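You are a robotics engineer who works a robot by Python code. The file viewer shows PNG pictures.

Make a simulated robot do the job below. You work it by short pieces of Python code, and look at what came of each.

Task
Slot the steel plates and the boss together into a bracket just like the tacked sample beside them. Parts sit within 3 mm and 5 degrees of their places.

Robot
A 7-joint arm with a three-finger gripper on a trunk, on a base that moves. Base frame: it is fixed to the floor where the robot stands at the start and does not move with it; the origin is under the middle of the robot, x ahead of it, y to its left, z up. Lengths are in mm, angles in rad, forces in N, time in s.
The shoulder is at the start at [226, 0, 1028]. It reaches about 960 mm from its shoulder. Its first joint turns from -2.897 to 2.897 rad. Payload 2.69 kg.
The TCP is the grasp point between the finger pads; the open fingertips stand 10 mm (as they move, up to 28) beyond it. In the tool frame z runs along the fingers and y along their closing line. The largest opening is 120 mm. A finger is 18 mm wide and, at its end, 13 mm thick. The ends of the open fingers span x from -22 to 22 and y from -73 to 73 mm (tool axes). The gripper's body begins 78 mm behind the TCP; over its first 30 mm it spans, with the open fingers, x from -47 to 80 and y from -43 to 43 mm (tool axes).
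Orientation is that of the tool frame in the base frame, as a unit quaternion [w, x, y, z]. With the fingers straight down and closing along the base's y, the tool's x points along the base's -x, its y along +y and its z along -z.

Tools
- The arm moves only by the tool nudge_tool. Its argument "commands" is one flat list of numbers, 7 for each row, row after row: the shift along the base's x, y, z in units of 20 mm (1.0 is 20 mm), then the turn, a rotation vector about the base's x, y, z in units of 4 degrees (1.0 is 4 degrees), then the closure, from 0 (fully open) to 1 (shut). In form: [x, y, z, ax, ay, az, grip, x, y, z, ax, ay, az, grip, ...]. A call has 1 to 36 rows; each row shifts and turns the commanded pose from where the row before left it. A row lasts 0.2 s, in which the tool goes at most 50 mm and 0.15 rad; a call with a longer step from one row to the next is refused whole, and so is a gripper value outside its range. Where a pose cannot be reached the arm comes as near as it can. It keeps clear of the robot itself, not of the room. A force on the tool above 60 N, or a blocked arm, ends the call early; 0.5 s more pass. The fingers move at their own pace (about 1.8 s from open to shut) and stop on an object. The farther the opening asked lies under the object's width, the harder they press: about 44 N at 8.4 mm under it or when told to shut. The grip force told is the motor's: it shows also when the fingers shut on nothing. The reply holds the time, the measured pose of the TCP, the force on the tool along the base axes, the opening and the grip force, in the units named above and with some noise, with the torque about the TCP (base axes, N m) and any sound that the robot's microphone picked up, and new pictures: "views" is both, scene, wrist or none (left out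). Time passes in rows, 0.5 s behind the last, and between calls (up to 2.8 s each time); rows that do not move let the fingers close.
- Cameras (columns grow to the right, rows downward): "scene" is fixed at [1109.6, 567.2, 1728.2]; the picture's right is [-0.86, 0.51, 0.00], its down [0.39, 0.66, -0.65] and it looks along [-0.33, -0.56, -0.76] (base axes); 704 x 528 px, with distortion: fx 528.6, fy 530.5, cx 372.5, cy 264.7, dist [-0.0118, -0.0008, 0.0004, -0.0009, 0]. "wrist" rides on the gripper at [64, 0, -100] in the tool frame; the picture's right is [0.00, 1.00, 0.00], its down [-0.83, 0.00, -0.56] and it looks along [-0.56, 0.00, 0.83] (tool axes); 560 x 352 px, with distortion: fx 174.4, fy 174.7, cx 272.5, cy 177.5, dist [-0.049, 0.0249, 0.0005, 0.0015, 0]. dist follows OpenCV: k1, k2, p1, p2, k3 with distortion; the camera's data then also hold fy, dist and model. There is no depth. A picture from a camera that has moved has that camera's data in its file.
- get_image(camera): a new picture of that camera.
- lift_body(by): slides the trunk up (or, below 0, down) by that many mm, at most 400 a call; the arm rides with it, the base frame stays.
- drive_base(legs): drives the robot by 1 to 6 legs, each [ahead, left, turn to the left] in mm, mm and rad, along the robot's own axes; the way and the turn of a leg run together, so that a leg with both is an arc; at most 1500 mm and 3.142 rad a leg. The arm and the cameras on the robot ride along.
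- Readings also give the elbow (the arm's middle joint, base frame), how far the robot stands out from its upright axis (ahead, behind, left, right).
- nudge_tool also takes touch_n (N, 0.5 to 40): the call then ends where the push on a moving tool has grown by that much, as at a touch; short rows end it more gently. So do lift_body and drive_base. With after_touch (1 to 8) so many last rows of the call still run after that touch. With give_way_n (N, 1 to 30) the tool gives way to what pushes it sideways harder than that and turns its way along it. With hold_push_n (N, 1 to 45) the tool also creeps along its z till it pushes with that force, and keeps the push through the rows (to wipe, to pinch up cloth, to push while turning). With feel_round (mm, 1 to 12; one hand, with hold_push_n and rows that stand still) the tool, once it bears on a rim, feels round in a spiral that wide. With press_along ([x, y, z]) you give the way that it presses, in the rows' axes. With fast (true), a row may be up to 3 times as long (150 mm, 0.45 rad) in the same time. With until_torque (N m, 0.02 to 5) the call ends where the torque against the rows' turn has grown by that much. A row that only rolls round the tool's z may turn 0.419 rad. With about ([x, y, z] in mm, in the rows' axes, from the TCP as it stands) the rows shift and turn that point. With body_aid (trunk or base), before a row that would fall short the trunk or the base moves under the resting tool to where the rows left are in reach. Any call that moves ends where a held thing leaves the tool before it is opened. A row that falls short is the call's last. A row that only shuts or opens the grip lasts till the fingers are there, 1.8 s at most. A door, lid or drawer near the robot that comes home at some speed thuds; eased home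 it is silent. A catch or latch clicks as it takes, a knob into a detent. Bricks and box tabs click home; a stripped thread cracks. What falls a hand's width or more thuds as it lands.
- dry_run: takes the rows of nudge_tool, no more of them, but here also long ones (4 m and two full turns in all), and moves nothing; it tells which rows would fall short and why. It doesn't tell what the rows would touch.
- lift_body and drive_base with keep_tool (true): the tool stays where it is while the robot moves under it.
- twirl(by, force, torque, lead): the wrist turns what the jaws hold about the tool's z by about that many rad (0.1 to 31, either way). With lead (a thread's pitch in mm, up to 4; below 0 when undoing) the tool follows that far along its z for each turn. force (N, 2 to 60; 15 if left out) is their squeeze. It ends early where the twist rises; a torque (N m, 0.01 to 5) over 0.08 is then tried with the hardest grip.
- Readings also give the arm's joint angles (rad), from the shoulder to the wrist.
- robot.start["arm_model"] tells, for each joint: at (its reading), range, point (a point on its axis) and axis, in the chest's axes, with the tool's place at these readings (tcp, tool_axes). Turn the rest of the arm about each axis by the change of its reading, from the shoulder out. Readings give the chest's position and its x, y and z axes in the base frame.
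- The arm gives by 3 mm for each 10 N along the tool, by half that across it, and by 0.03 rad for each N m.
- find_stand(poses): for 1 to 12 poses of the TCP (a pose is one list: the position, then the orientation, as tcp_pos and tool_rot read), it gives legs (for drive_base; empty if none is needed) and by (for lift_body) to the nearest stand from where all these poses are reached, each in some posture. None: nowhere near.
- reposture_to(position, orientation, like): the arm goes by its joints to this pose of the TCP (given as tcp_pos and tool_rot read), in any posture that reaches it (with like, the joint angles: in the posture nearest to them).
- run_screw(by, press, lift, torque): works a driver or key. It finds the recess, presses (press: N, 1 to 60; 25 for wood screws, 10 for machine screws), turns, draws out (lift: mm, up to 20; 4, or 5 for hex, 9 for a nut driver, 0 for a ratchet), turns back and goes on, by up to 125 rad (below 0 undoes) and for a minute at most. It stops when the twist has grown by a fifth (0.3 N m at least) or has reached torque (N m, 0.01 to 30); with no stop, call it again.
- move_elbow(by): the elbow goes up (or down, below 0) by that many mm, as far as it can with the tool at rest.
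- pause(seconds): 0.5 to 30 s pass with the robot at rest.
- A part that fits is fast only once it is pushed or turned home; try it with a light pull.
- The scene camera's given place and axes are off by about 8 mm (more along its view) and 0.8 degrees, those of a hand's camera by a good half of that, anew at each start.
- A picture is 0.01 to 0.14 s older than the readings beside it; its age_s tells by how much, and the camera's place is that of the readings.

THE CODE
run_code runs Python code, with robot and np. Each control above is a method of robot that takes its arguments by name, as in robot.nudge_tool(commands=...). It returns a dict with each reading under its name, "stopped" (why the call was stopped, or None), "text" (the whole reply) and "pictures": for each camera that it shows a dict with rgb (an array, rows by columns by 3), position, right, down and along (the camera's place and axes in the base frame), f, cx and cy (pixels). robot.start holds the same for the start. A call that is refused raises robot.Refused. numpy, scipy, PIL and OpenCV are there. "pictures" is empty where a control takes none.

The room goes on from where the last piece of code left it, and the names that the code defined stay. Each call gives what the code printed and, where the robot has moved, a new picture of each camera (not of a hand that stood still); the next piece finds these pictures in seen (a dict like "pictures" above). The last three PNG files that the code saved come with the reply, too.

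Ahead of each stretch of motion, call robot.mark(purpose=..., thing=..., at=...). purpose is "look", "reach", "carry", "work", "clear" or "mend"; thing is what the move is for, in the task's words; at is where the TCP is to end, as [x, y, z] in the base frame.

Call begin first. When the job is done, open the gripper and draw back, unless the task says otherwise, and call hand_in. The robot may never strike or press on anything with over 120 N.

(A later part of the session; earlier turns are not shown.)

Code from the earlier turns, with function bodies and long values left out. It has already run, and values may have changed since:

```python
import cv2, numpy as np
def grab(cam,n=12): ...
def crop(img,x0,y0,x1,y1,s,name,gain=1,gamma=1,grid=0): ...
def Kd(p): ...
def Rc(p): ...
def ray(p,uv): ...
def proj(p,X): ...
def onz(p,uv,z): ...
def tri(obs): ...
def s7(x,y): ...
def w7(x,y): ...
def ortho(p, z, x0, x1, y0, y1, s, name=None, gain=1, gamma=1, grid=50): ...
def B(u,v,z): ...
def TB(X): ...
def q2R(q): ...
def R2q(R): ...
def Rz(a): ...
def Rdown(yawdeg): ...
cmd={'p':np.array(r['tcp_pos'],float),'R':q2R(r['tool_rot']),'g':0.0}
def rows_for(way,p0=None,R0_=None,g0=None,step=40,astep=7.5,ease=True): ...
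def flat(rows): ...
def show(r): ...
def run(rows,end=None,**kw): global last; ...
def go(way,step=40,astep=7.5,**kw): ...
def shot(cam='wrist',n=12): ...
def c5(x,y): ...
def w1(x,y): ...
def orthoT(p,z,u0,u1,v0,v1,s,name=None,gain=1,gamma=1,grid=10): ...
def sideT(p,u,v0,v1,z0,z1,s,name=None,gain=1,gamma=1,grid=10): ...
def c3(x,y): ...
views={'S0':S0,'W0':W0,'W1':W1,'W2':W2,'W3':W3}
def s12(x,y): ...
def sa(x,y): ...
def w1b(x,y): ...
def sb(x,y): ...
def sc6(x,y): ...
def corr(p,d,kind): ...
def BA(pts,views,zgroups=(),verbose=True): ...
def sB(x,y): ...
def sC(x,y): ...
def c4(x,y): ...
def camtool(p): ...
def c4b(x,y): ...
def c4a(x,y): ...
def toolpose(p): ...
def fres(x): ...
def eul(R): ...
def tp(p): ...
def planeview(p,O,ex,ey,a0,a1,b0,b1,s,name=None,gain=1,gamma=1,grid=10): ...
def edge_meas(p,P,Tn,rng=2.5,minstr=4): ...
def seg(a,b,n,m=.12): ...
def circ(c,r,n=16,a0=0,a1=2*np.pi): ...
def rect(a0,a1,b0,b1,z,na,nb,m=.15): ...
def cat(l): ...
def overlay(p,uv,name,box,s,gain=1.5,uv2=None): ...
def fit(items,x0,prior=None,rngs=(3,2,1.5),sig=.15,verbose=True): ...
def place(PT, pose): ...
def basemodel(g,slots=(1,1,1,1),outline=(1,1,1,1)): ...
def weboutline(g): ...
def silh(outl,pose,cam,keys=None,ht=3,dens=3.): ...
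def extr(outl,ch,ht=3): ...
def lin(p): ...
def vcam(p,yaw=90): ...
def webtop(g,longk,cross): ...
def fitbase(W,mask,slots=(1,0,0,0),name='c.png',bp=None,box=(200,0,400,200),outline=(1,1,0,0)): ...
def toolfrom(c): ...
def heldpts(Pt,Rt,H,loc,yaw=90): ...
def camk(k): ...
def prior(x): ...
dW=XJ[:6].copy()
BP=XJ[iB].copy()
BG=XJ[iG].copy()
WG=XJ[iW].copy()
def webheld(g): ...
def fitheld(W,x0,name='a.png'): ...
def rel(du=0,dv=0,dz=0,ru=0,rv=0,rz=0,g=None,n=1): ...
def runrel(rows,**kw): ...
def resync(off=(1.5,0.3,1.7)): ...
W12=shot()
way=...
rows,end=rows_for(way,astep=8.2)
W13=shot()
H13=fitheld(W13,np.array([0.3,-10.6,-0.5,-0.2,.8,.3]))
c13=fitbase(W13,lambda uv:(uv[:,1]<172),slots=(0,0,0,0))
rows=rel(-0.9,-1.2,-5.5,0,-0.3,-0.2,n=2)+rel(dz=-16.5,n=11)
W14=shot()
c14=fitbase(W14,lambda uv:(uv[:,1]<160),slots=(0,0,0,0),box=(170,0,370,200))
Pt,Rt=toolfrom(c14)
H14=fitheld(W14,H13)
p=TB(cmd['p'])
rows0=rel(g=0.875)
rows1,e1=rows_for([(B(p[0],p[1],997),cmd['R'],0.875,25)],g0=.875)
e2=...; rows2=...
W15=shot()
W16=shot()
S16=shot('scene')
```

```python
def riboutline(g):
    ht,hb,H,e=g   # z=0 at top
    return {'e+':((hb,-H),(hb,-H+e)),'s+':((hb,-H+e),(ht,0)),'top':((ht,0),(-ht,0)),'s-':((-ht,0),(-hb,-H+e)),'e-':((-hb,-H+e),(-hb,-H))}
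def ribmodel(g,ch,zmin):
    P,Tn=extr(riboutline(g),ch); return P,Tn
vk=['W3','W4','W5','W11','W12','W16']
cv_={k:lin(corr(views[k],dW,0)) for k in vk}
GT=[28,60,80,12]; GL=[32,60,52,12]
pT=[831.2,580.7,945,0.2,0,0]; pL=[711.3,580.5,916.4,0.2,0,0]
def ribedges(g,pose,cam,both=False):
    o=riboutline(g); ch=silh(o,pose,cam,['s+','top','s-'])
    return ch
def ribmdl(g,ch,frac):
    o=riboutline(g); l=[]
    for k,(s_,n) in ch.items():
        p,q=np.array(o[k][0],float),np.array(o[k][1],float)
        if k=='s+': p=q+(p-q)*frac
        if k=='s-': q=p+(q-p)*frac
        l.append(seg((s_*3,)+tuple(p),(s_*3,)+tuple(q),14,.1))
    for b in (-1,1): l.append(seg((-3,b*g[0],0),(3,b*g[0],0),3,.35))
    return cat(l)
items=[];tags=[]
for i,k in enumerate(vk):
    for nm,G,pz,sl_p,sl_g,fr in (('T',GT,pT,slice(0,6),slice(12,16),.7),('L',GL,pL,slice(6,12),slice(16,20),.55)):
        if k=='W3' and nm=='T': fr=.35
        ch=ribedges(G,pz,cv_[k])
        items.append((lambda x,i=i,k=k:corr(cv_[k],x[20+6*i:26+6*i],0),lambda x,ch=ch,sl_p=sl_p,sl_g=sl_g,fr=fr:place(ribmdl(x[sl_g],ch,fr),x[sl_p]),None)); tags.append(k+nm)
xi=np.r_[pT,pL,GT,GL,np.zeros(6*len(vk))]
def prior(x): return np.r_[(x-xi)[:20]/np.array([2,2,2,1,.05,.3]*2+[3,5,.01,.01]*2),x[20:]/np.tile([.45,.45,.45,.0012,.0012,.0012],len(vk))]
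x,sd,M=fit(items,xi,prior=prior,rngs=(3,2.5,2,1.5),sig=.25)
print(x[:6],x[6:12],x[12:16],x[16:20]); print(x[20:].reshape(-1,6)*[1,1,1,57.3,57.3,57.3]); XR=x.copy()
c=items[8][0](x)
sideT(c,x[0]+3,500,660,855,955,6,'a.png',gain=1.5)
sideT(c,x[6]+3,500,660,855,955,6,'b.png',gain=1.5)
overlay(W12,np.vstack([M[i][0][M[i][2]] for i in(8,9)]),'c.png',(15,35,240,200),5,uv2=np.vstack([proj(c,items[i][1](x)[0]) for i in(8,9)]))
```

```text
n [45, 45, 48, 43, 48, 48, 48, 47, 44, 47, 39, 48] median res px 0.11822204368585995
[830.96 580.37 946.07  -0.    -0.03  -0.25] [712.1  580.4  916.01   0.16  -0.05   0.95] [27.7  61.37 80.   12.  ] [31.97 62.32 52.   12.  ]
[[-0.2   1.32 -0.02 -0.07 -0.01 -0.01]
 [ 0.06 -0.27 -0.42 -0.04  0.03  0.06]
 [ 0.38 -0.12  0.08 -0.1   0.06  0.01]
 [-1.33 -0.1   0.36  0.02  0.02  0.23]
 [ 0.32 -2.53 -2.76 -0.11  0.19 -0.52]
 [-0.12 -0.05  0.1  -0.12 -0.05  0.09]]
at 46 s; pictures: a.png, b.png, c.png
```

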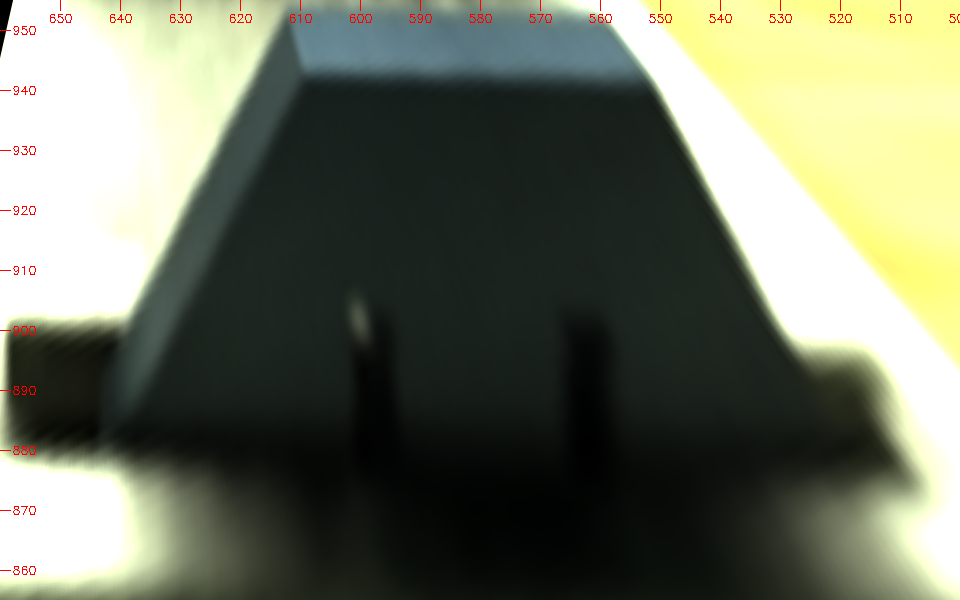

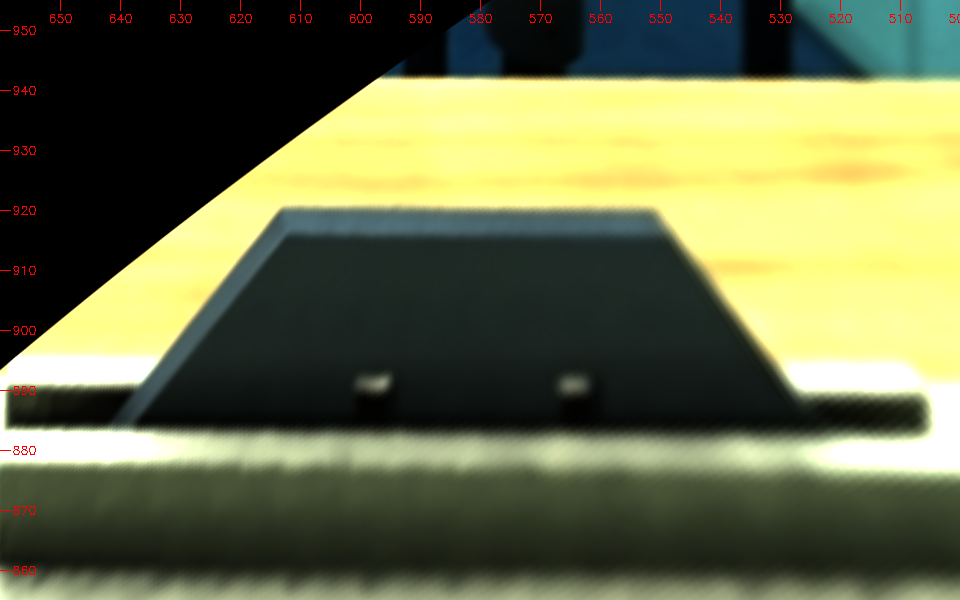

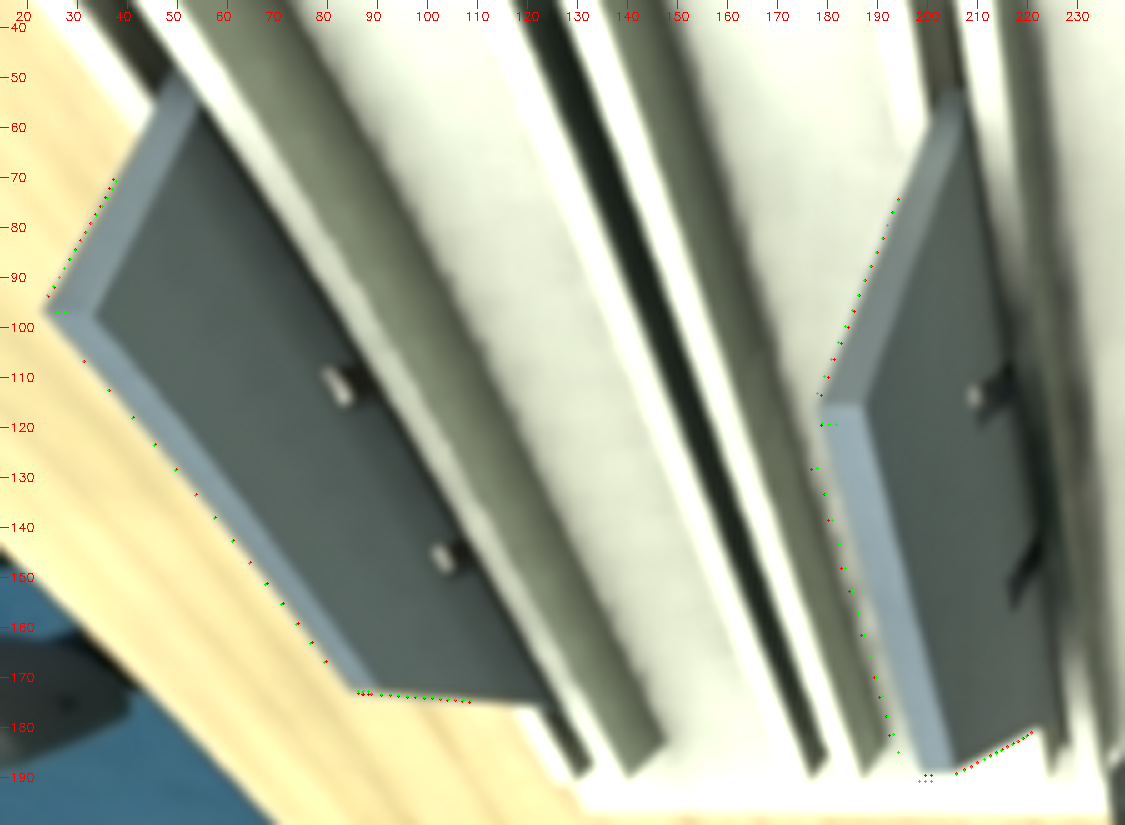

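```python
def ribmdl2(g,side,frac,inner=True,outer=True):
    o=riboutline(g); l=[]
    if inner: l.append(seg((side*3,g[0],0),(side*3,-g[0],0),16,.1))
    for k,(s_,n) in outer.items():
        p,q=np.array(o[k][0],float),np.array(o[k][1],float)
        if k=='s+': p=q+(p-q)*frac
        if k=='s-': q=p+(q-p)*frac
        l.append(seg((s_*3,)+tuple(p),(s_*3,)+tuple(q),14,.1))
    for b in (-1,1): l.append(seg((-3,b*g[0],0),(3,b*g[0],0),3,.35))
    return cat(l)
pT=[831.2,580.7,944.3,0.2,0,0]; pL=[711.5,580.5,916.3,0.2,0,0]; GT=[28,61,80,12]; GL=[32,62,52,12]
items=[]
for i,k in enumerate(vk):
    for nm,G,pz,sl_p,sl_g,fr in (('T',GT,pT,slice(0,6),slice(12,16),.7),('L',GL,pL,slice(6,12),slice(16,20),.55)):
        if k=='W3' and nm=='T': fr=.35
        ch=ribedges(G,pz,cv_[k]); side=np.sign(TB(cv_[k]['position'])[0]-pz[0])
        if k=='W12' and nm=='T': ch.pop('top')
        items.append((lambda x,i=i,k=k:corr(cv_[k],x[20+6*i:26+6*i],0),lambda x,ch=ch,sl_p=sl_p,sl_g=sl_g,fr=fr,side=side:place(ribmdl2(x[sl_g],side,fr,True,ch),x[sl_p]),None))
xi=np.r_[pT,pL,GT,GL,np.zeros(6*len(vk))]
x,sd,M=fit(items,xi,prior=prior,rngs=(2,2,1.5,1.5),sig=.25)
print(x[:6],x[6:12],x[12:16],x[16:20]); print(x[20:].reshape(-1,6)*[1,1,1,57.3,57.3,57.3]); XR=x.copy()
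c=dict(items[8][0](x)); c['f32']=W12['f32']
sideT(c,x[0]+3,500,660,855,955,6,'a.png',gain=1.8)
sideT(c,x[6]+3,500,660,855,955,6,'b.png',gain=1.8)
overlay(W16,np.vstack([M[i][0][M[i][2]] for i in(10,11)]),'c.png',(250,50,410,180),7,uv2=np.vstack([proj(items[10][0](x),items[i][1](x)[0]) for i in(10,11)]))
Pt,Rt=toolfrom(items[10][0](x)); print(TB(Pt),eul(Rt))
```

```text
n [60, 60, 64, 59, 64, 64, 64, 63, 33, 22, 54, 64] median res px 0.09834613634183963
[831.85 580.94 944.15   0.12  -0.06   0.  ] [711.33 580.67 914.46   0.03  -0.01   0.31] [28.16 61.8  80.   12.  ] [32.15 62.22 52.   12.  ]
[[ 0.04  0.4  -0.88 -0.07  0.01 -0.03]
 [ 0.08 -0.23 -0.75 -0.02  0.01  0.04]
 [ 0.5  -0.41  0.23 -0.06  0.01 -0.  ]
 [ 0.71 -1.27 -0.52  0.02  0.01 -0.05]
 [-1.08 -1.69  1.45 -0.02  0.06  0.05]
 [-0.91 -0.02 -0.51 -0.07 -0.06  0.09]]
[827.38 581.43 998.83] [90.12 -0.03  0.11]
at 46 s; pictures: a.png, b.png, c.png
```

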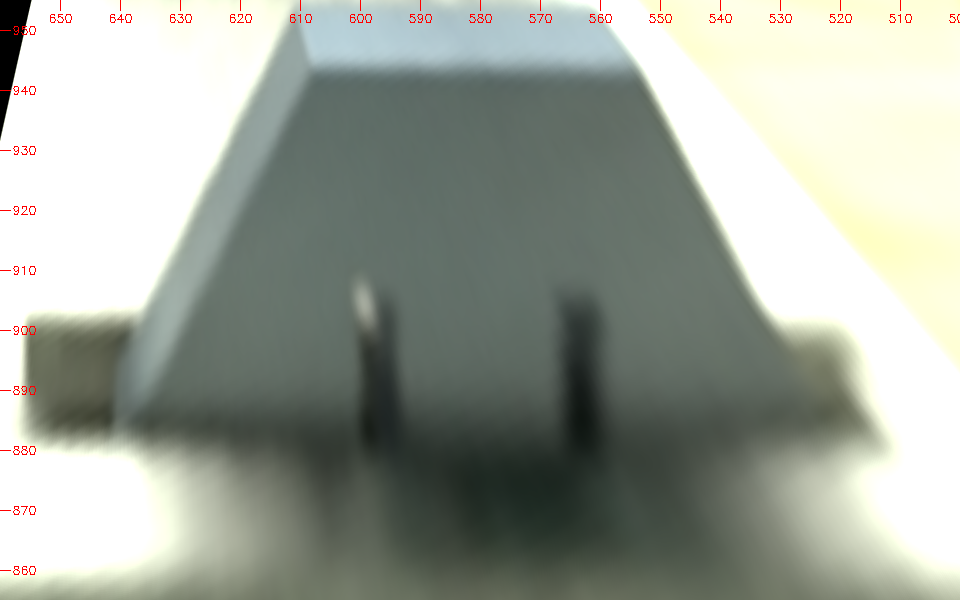

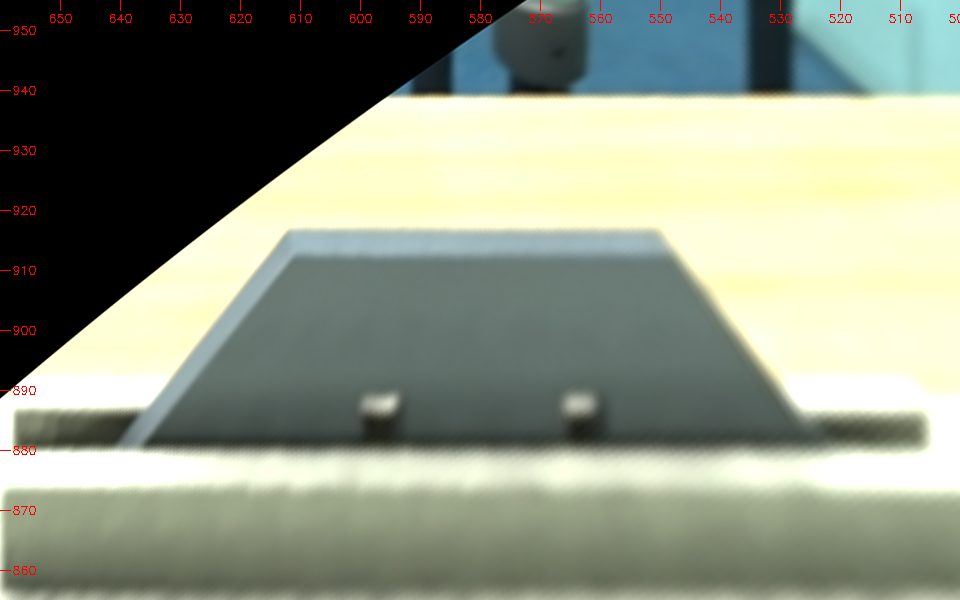

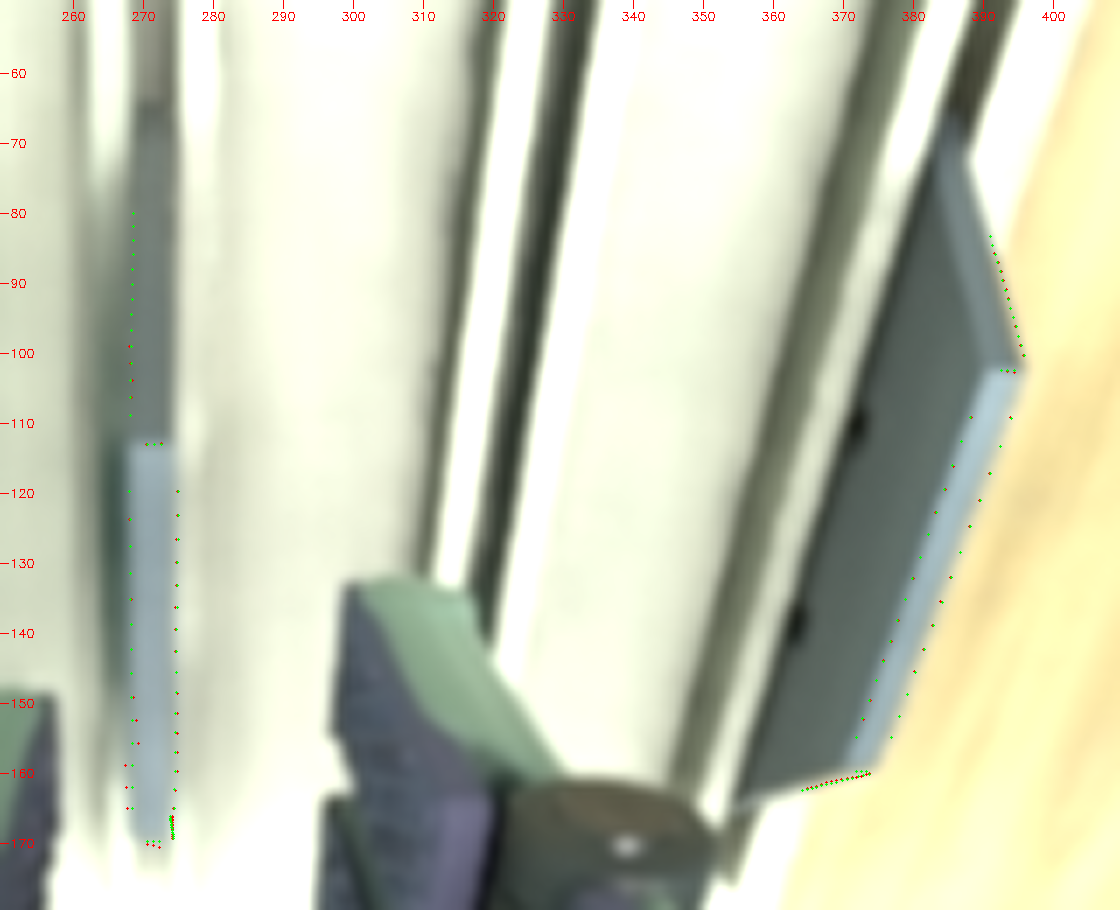

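```python
rows=rel(4.3,-0.5,-18,g=0.82)+rel(0,0,-20.4,g=0.82,n=2)+rel(g=1.0)
r=runrel(rows)
W17=shot(); print(tp(W17)); views['W17']=W17
crop(W17['f32'],230,20,330,220,6,'a.png',gain=1.3,grid=10)
```

```text
t 48.1 stop None tcp(uvz) [831.46 581.17 959.2 ] yaw/pitch/roll [89.99  0.   -0.  ] F(uvz) [-0.22  0.02  0.1 ] M [-0.01 -0.01  0.02] w 5.9 gf 35.7 q [-1.515, 1.803, 1.353, 1.676, 1.314, 1.758, 1.363]
   >> joints allow a turn about the tool's z of: [1.571, -1.745]
(array([833.31, 581.96, 959.71]), array([90.31, -0.05,  0.01]))
at 48 s; pictures: scene, wrist, a.png
```

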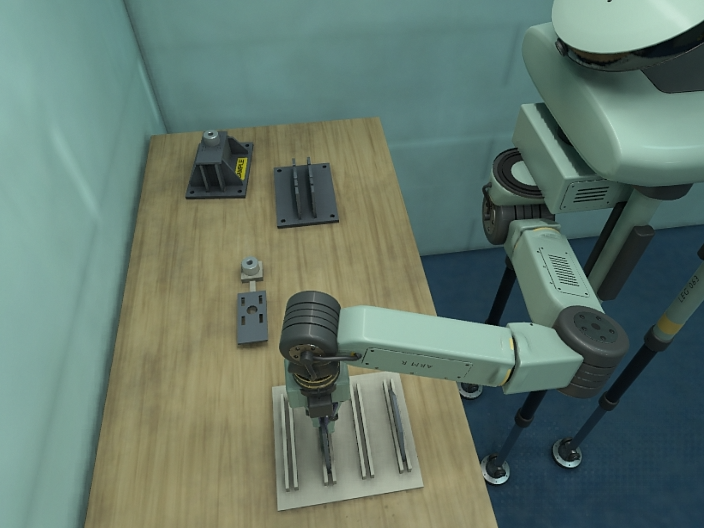

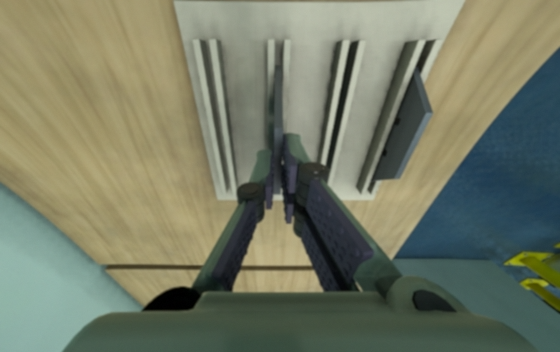

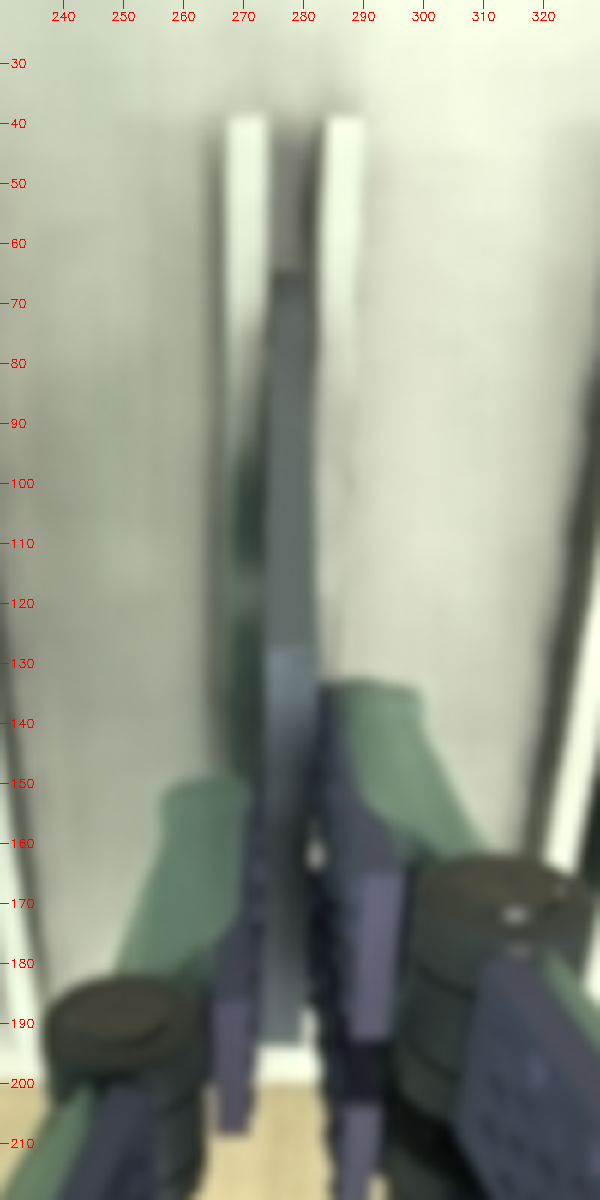

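```python
p=TB(cmd['p']); print(p)
way=[(B(p[0],p[1],988),cmd['R'],1,16),(B(p[0],p[1]-25,1025),cmd['R'],1,30),(B(822,330,1050),Rdown(130),1,45),(B(817,90,1066),Rdown(178),1,42),(B(817,46,1052),Rdown(179.8),1,24)]
rows,end=rows_for(way,astep=8.2); print(len(rows),robot.dry_run(commands=flat(rows))['text'])
```

```text
[831.8 579.  957.6]
18 every row is in reach
at 48 s; pictures: scene, wrist
```

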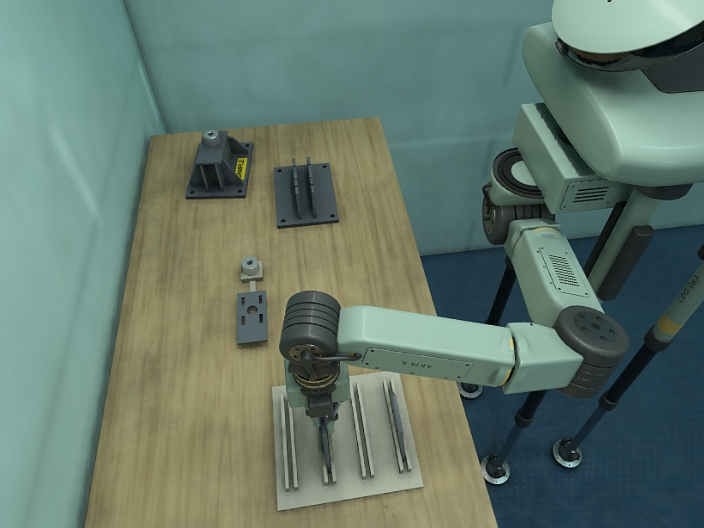

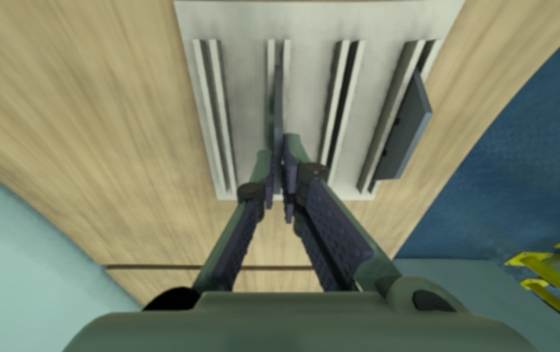

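```python
robot.mark(purpose="carry",thing="tall rib plate into the webs' slots",at=list(B(818.5,46.2,977)))
r=run(rows,end)
W18=shot(); S18=shot('scene'); print(tp(W18)); views['W18']=W18
crop(W18['f32'],240,40,440,210,6,'a.png',gain=1.8,grid=10)
```

```text
t 52.2 stop None tcp(uvz) [ 820.26   49.15 1052.  ] yaw/pitch/roll [179.94  -0.05   0.36] F(uvz) [-0.1  -0.58 -3.4 ] M [ 0.   -0.01  0.  ] w 5.9 gf 43.9 q [-0.459, 2.044, 1.271, 1.723, 1.049, 1.77, -1.386]
   >> joints allow a turn about the tool's z of: [4.363, -1.571]
(array([ 820.29,   50.04, 1052.42]), array([-179.75,    0.11,    0.28]))
at 52 s; pictures: scene, wrist, a.png
```

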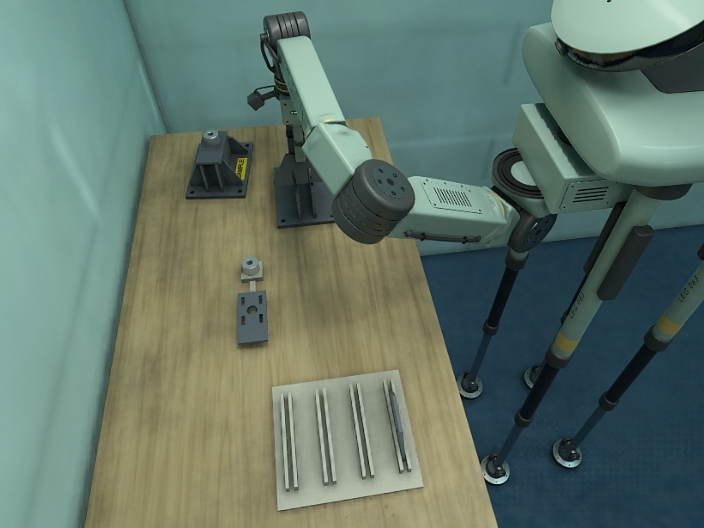

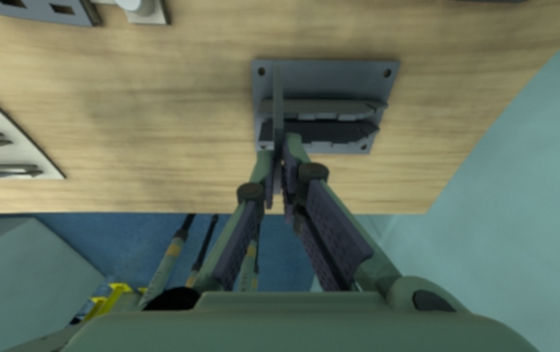

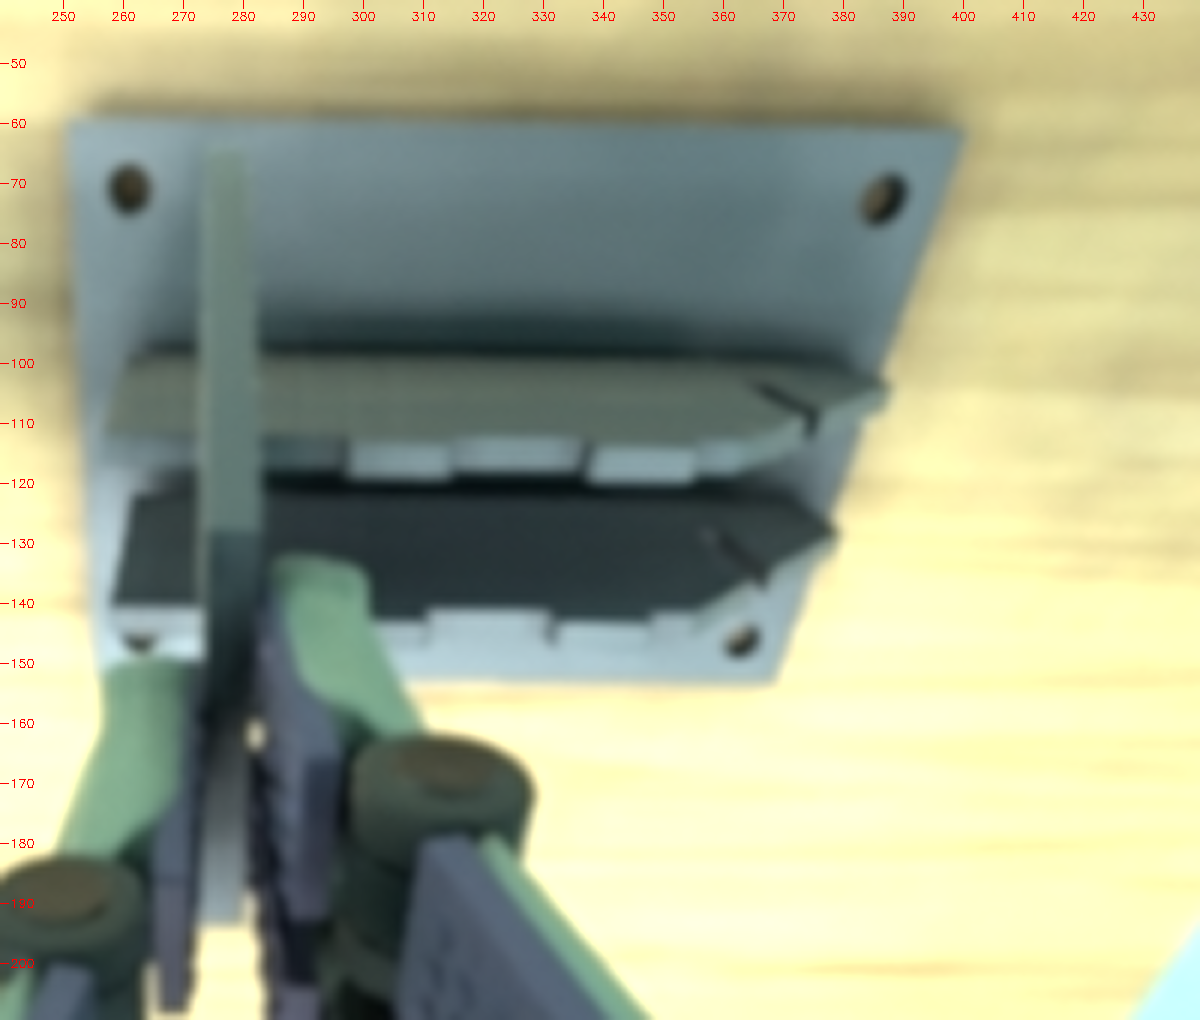

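```python
def websegs(keys,side,dens=2.):
    o=weboutline(WG); l=[]
    for k in keys:
        p,q=o[k]; L_=np.hypot(q[0]-p[0],q[1]-p[1]); l.append(seg((side*3,)+p,(side*3,)+q,max(2,int(L_/dens)),min(.4,2.5/L_)))
    return l
def webcross(lst):
    o=weboutline(WG); return [seg((-3,)+o[k][i],(3,)+o[k][i],3,.35) for k,i in lst]
def ribheld(g,left=True):
    ht,hb,H,e=g   # local b: +b is away from the camera ; camera at -b
    l=[seg((-3,-ht,0),(-3,-hb,-H+e),30,.06),seg((-3,-ht,0),(-3,-ht+6,0),3,.2),seg((3,-ht,0),(3,-ht+12,0),5,.2),seg((-3,ht-10,0),(-3,ht,0),4,.2)]
    if left: l.append(seg((3,-hb+2,-H),(3,-22,-H),25,.05))
    l+=[seg((-3,b,z),(3,b,z),4,.33) for b,z in((-ht,0),(ht,0))]
    return cat(l)
def fitrib(W,g,x0,name='b.png',left=True):
    vc=vcam(W); mdl=ribheld(g,left)
    x,sd,M=fit([(lambda x:vc,lambda x:place(mdl,x),None)],x0,prior=lambda x:np.r_[(x-x0)/[1,2,1,.5,.2,.7]],rngs=(2,1.5,1.5))
    print('rib held',x,sd)
    overlay(W,M[0][0][M[0][2]],name,(255,50,305,205),8,gain=1.8,uv2=proj(vc,place(mdl,x)[0]))
    return x
GT=[28,61.8,80,12]; GL=[32,62.2,50,10]
HT17=fitrib(W17,GT,np.array([0.3,-0.5,-15.3,-0.2,0,0.3]),'a.png',left=False)
HT18=fitrib(W18,GT,np.array([0.3,-0.5,-15.3,-0.2,0,0.3]))
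def fitscene(W,mask,wF,wN,webF,webN,name='c.png',box=(240,40,420,170),outline=(1,0,1,1),s=7):
    c0=lin(corr(W,dW,0)); bm=place(basemodel(BG,(0,0,0,0),outline),BP)
    xi=np.r_[np.zeros(6),wF,wN]
    items=[(lambda x:corr(c0,x[:6],0),lambda x:bm,mask),(lambda x:corr(c0,x[:6],0),lambda x:place(webF,x[6:12]),mask),(lambda x:corr(c0,x[:6],0),lambda x:place(webN,x[12:18]),mask)]
    x,sd,M=fit(items,xi,prior=lambda x:(x-xi)/np.array([1.5,1.5,1.5,.002,.002,.002]+[.7,.7,.1,.2,.02,.3]*2))
    c=corr(c0,x[:6],0); print('cam corr',x[:3],np.degrees(x[3:6]),sd[:3]); print('far web',x[6:12],sd[6:8],'near web',x[12:18],sd[12:14])
    overlay(W,np.vstack([m[0][m[2]] for m in M]),name,box,s,gain=1.8,uv2=np.vstack([proj(c,it[1](x)[0]) for it in items]))
    return c,x[6:12],x[12:18]
wF=np.array([835.5,-18.9,949.3,0.1,0,0]); wN=np.array([801.3,-19.1,949.3,0.1,0,0])
webF=cat(websegs(['at','t3','bt','t4','t1'],-1)+websegs(['at','t3','bt'],1)+websegs(['end'],1)+webcross([('at',0),('bt',0),('bt',1)]))
webN=cat(websegs(['t1','t3','bt','t4','end','s2'],1)+webcross([('bt',0)]))
mask18=lambda uv:~((uv[:,0]>270)&(uv[:,0]<285))&~((uv[:,0]>255)&(uv[:,0]<312)&(uv[:,1]>146))&~((uv[:,0]>280)&(uv[:,0]<305)&(uv[:,1]>129))
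c18,wF18,wN18=fitscene(W18,mask18,wF,wN,webF,webN)
Pt,Rt=toolfrom(c18); print('tool',TB(Pt),eul(Rt))
for H in (HT17,HT18): print(heldpts(Pt,Rt,H,[(0,-17,-80),(0,17,-80),(0,0,0)]))
for w in (wF18,wN18): print('slot',TB(place((np.array([(0,65.05,0.)]),np.zeros((1,3))),w)[0]))
```

```text
n [50] median res px 0.23855083671288904
rib held [ -0.48  -1.34 -14.93   1.59   0.32   3.07] [0.06 0.27 0.54 0.12 0.46 0.16]
n [50] median res px 0.10334821684025877
rib held [  0.03  -1.14 -14.87  -0.94  -0.17  -0.63] [0.07 0.16 0.33 0.14 0.26 0.06]
n [103, 114, 82] median res px 0.10884854247549329
cam corr [ 0.58 -0.47  0.63] [ 0.06  0.14 -0.  ] [0.4  0.39 0.24]
far web [835.84 -19.1  949.22   0.27   0.    -0.45] [0.14 0.15] near web [801.34 -19.21 949.41   0.06   0.     0.9 ] [0.15 0.13]
tool [ 820.43   49.18 1051.58] [-179.67    0.05    0.17]
[[ 838.38   45.26  956.63]
 [ 804.4    44.12  956.85]
 [ 821.77   48.75 1036.64]]
[[ 838.74   50.18  956.75]
 [ 804.75   50.55  956.68]
 [ 821.56   49.25 1036.71]]
slot [[835.53  45.95 949.22]]
slot [[801.27  45.84 949.41]]
at 52 s; pictures: a.png, b.png, c.png
```

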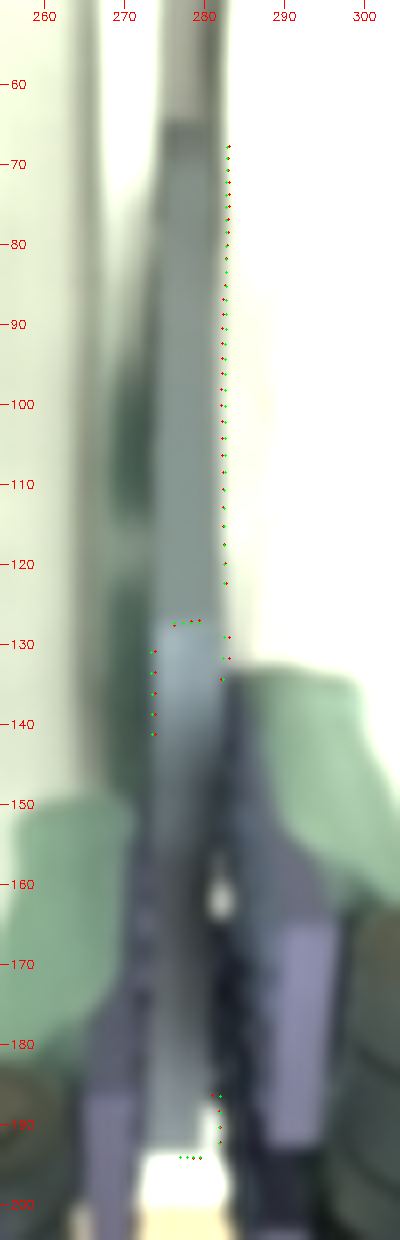

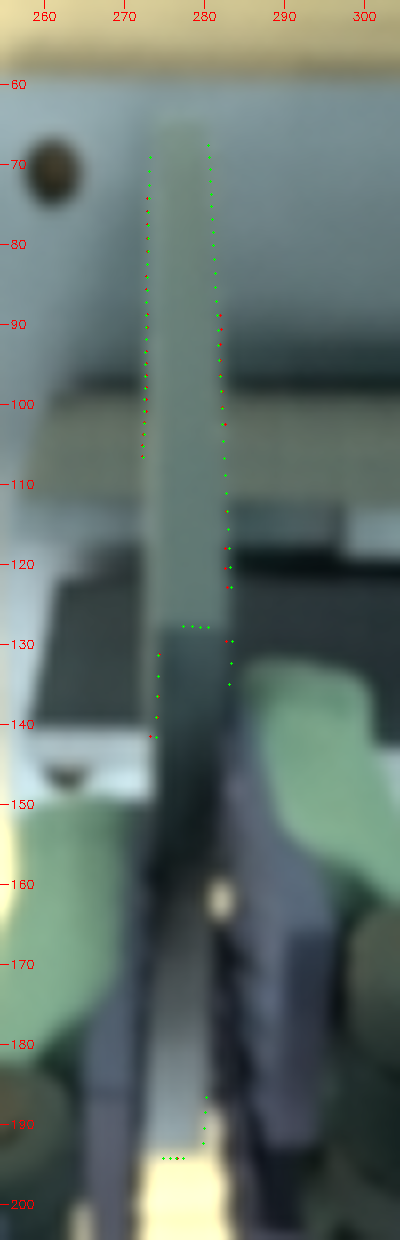

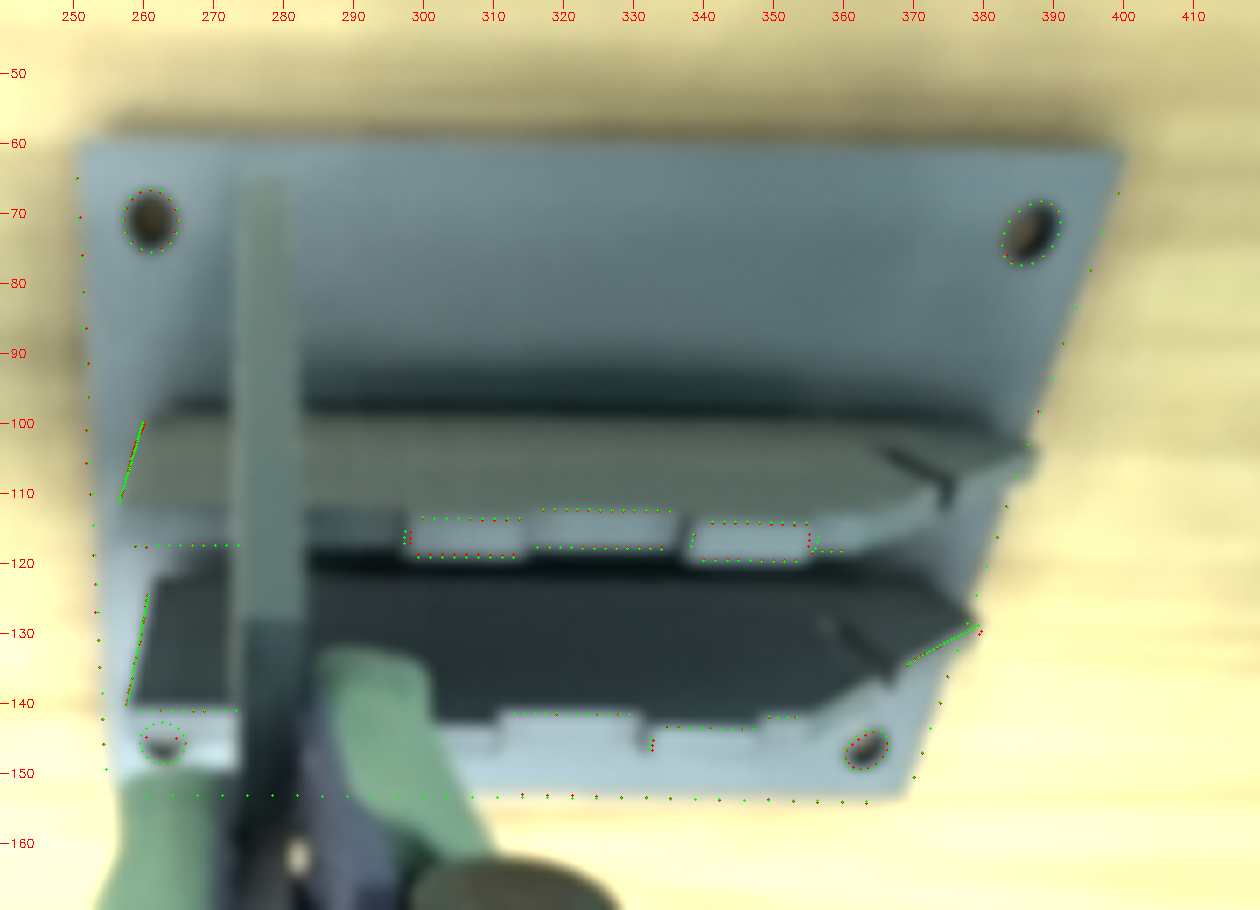

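```python
crop(W18['f32'],262,55,296,200,9,'a.png',gain=2.2,grid=5)
Lm=lin(W18)['f32'].mean(2)
np.set_printoptions(precision=0,suppress=True,linewidth=200)
print('col',np.arange(268,288))
for r0,r1 in((66,72),(76,84),(86,92),(96,98),(102,110),(114,117),(119,121),(123,126),(130,138),(142,148),(188,192)):
    print(r0,r1,Lm[r0:r1+1,268:288].mean(0))
np.set_printoptions(precision=2,suppress=True,linewidth=160)
vc=vcam(W18)
for H in (HT18,np.array([0.2,-1.14,-14.87,-0.2,-0.17,0.0]),np.array([0.2,-1.14,-14.87,-0.2,-0.17,0.7])):
    loc=np.array([(3,-60,-80),(3,-20,-80),(3,15,-80),(3,-61.8,-68),(3,-28,0),(3,28,0),(-3,-61.8,-68),(-3,-45,-34),(-3,-28,0),(-3,28,0.)])
    print(proj(vc,place((loc,loc),H)[0]).T)
```

```text
col [268 269 270 271 272 273 274 275 276 277 278 279 280 281 282 283 284 285 286 287]
66 72 [43. 42. 39. 36. 34. 34. 35. 34. 33. 33. 32. 32. 33. 36. 36. 36. 36. 35. 35. 35.]
76 84 [27. 25. 24. 23. 23. 27. 31. 30. 28. 28. 27. 27. 27. 27. 27. 27. 27. 27. 27. 27.]
86 92 [19. 18. 18. 18. 19. 24. 29. 28. 26. 26. 26. 25. 25. 24. 22. 18. 16. 16. 16. 15.]
96 98 [ 6.  6.  6.  6. 10. 19. 27. 27. 26. 25. 25. 24. 24. 22. 16.  9.  5.  4.  4.  4.]
102 110 [20. 20. 19. 19. 22. 28. 29. 26. 24. 24. 24. 24. 24. 24. 23. 21. 19. 19. 18. 18.]
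114 117 [22. 20. 19. 19. 23. 29. 29. 25. 23. 23. 23. 23. 23. 23. 21. 16. 11. 10. 10. 10.]
119 121 [ 8.  6.  5.  5.  9. 19. 25. 25. 23. 23. 23. 23. 23. 22. 18.  9.  3.  1.  1.  1.]
123 126 [ 6.  6.  6.  6. 10. 19. 24. 24. 23. 23. 22. 22. 22. 22. 19. 13.  7.  5.  5.  4.]
130 138 [ 7.  7.  7.  7. 11. 17. 14.  9.  7.  8.  8.  8.  8.  8.  7.  6.  5.  7.  9. 11.]
142 148 [77. 82. 85. 86. 77. 50. 19.  6.  4.  3.  3.  3.  2.  3.  5.  9. 12. 15. 18. 23.]
188 192 [17. 17. 14. 10. 13. 28. 44. 50. 49. 48. 47. 46. 52. 57. 33. 12.  6.  4.  3.  5.]
[[273.32 272.38 271.75 273.63 274.43 272.6  280.47 281.82 283.63 279.82]
 [ 66.66 110.51 141.46  64.71 127.8  194.26  64.87  91.59 127.95 194.3 ]]
[[273.23 272.8  272.52 273.36 273.61 272.83 280.21 281.32 282.81 280.05]
 [ 66.72 110.55 141.5   64.77 127.84 194.27  64.83  91.54 127.9  194.3 ]]
[[274.27 273.72 273.35 274.31 273.61 272.83 281.16 281.87 282.82 280.06]
 [ 66.73 110.55 141.49  64.78 127.82 194.25  64.83  91.55 127.92 194.32]]
at 52 s; pictures: a.png
```

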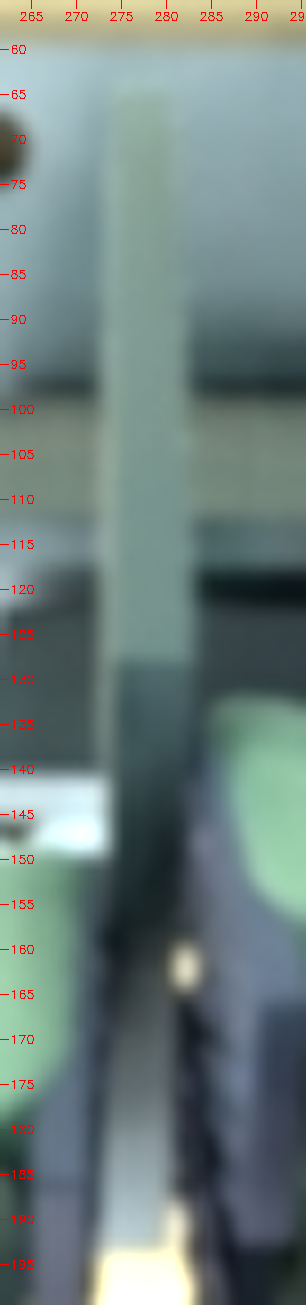

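```python
HT=np.array([0.2,-1.1,-14.9,-0.35,-0.1,0.0])
r=runrel(rel(-3.2,-3.8,-4.2,n=2))
W19=shot(); print(tp(W19))
HT19=fitrib(W19,GT,HT)
c19,wF19,wN19=fitscene(W19,mask18,wF18,wN18,webF,webN)
Pt,Rt=toolfrom(c19); print('tool',TB(Pt),eul(Rt))
print(heldpts(Pt,Rt,HT,[(0,-17,-80),(0,17,-80),(0,0,0)]))
for w in (wF19,wN19): print('slot',TB(place((np.array([(0,65.05,0.)]),np.zeros((1,3))),w)[0]))
```

```text
t 52.8 stop None tcp(uvz) [ 815.6    45.16 1048.2 ] yaw/pitch/roll [179.94   0.04   0.23] F(uvz) [ 0.83 -0.21 -3.  ] M [0.02 0.01 0.01] w 5.9 gf 43.4 q [-0.454, 2.042, 1.276, 1.733, 1.049, 1.759, -1.396]
   >> joints allow a turn about the tool's z of: [4.363, -1.571]
(array([ 817.4 ,   44.62, 1048.32]), array([-179.72,   -0.07,    0.2 ]))
n [58] median res px 0.11249058724543556
rib held [ -0.16  -1.38 -14.34  -0.27  -0.64  -0.33] [0.1  0.27 0.57 0.21 0.5  0.07]
n [103, 112, 83] median res px 0.09446679548308386
cam corr [-2.39 -0.35  1.19] [-0.01  0.29  0.2 ] [0.37 0.35 0.22]
far web [835.87 -19.18 949.21   0.    -0.    -0.58] [0.13 0.14] near web [801.32 -18.93 949.52   0.08   0.01   0.71] [0.14 0.12]
tool [ 816.99   46.4  1047.18] [-179.72   -0.06   -0.16]
[[ 835.33   46.32  952.33]
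 [ 801.33   46.36  952.23]
 [ 818.11   46.56 1032.28]]
slot [[835.86  45.87 949.21]]
slot [[801.23  46.12 949.53]]
at 53 s; pictures: scene, wrist, b.png, c.png
```

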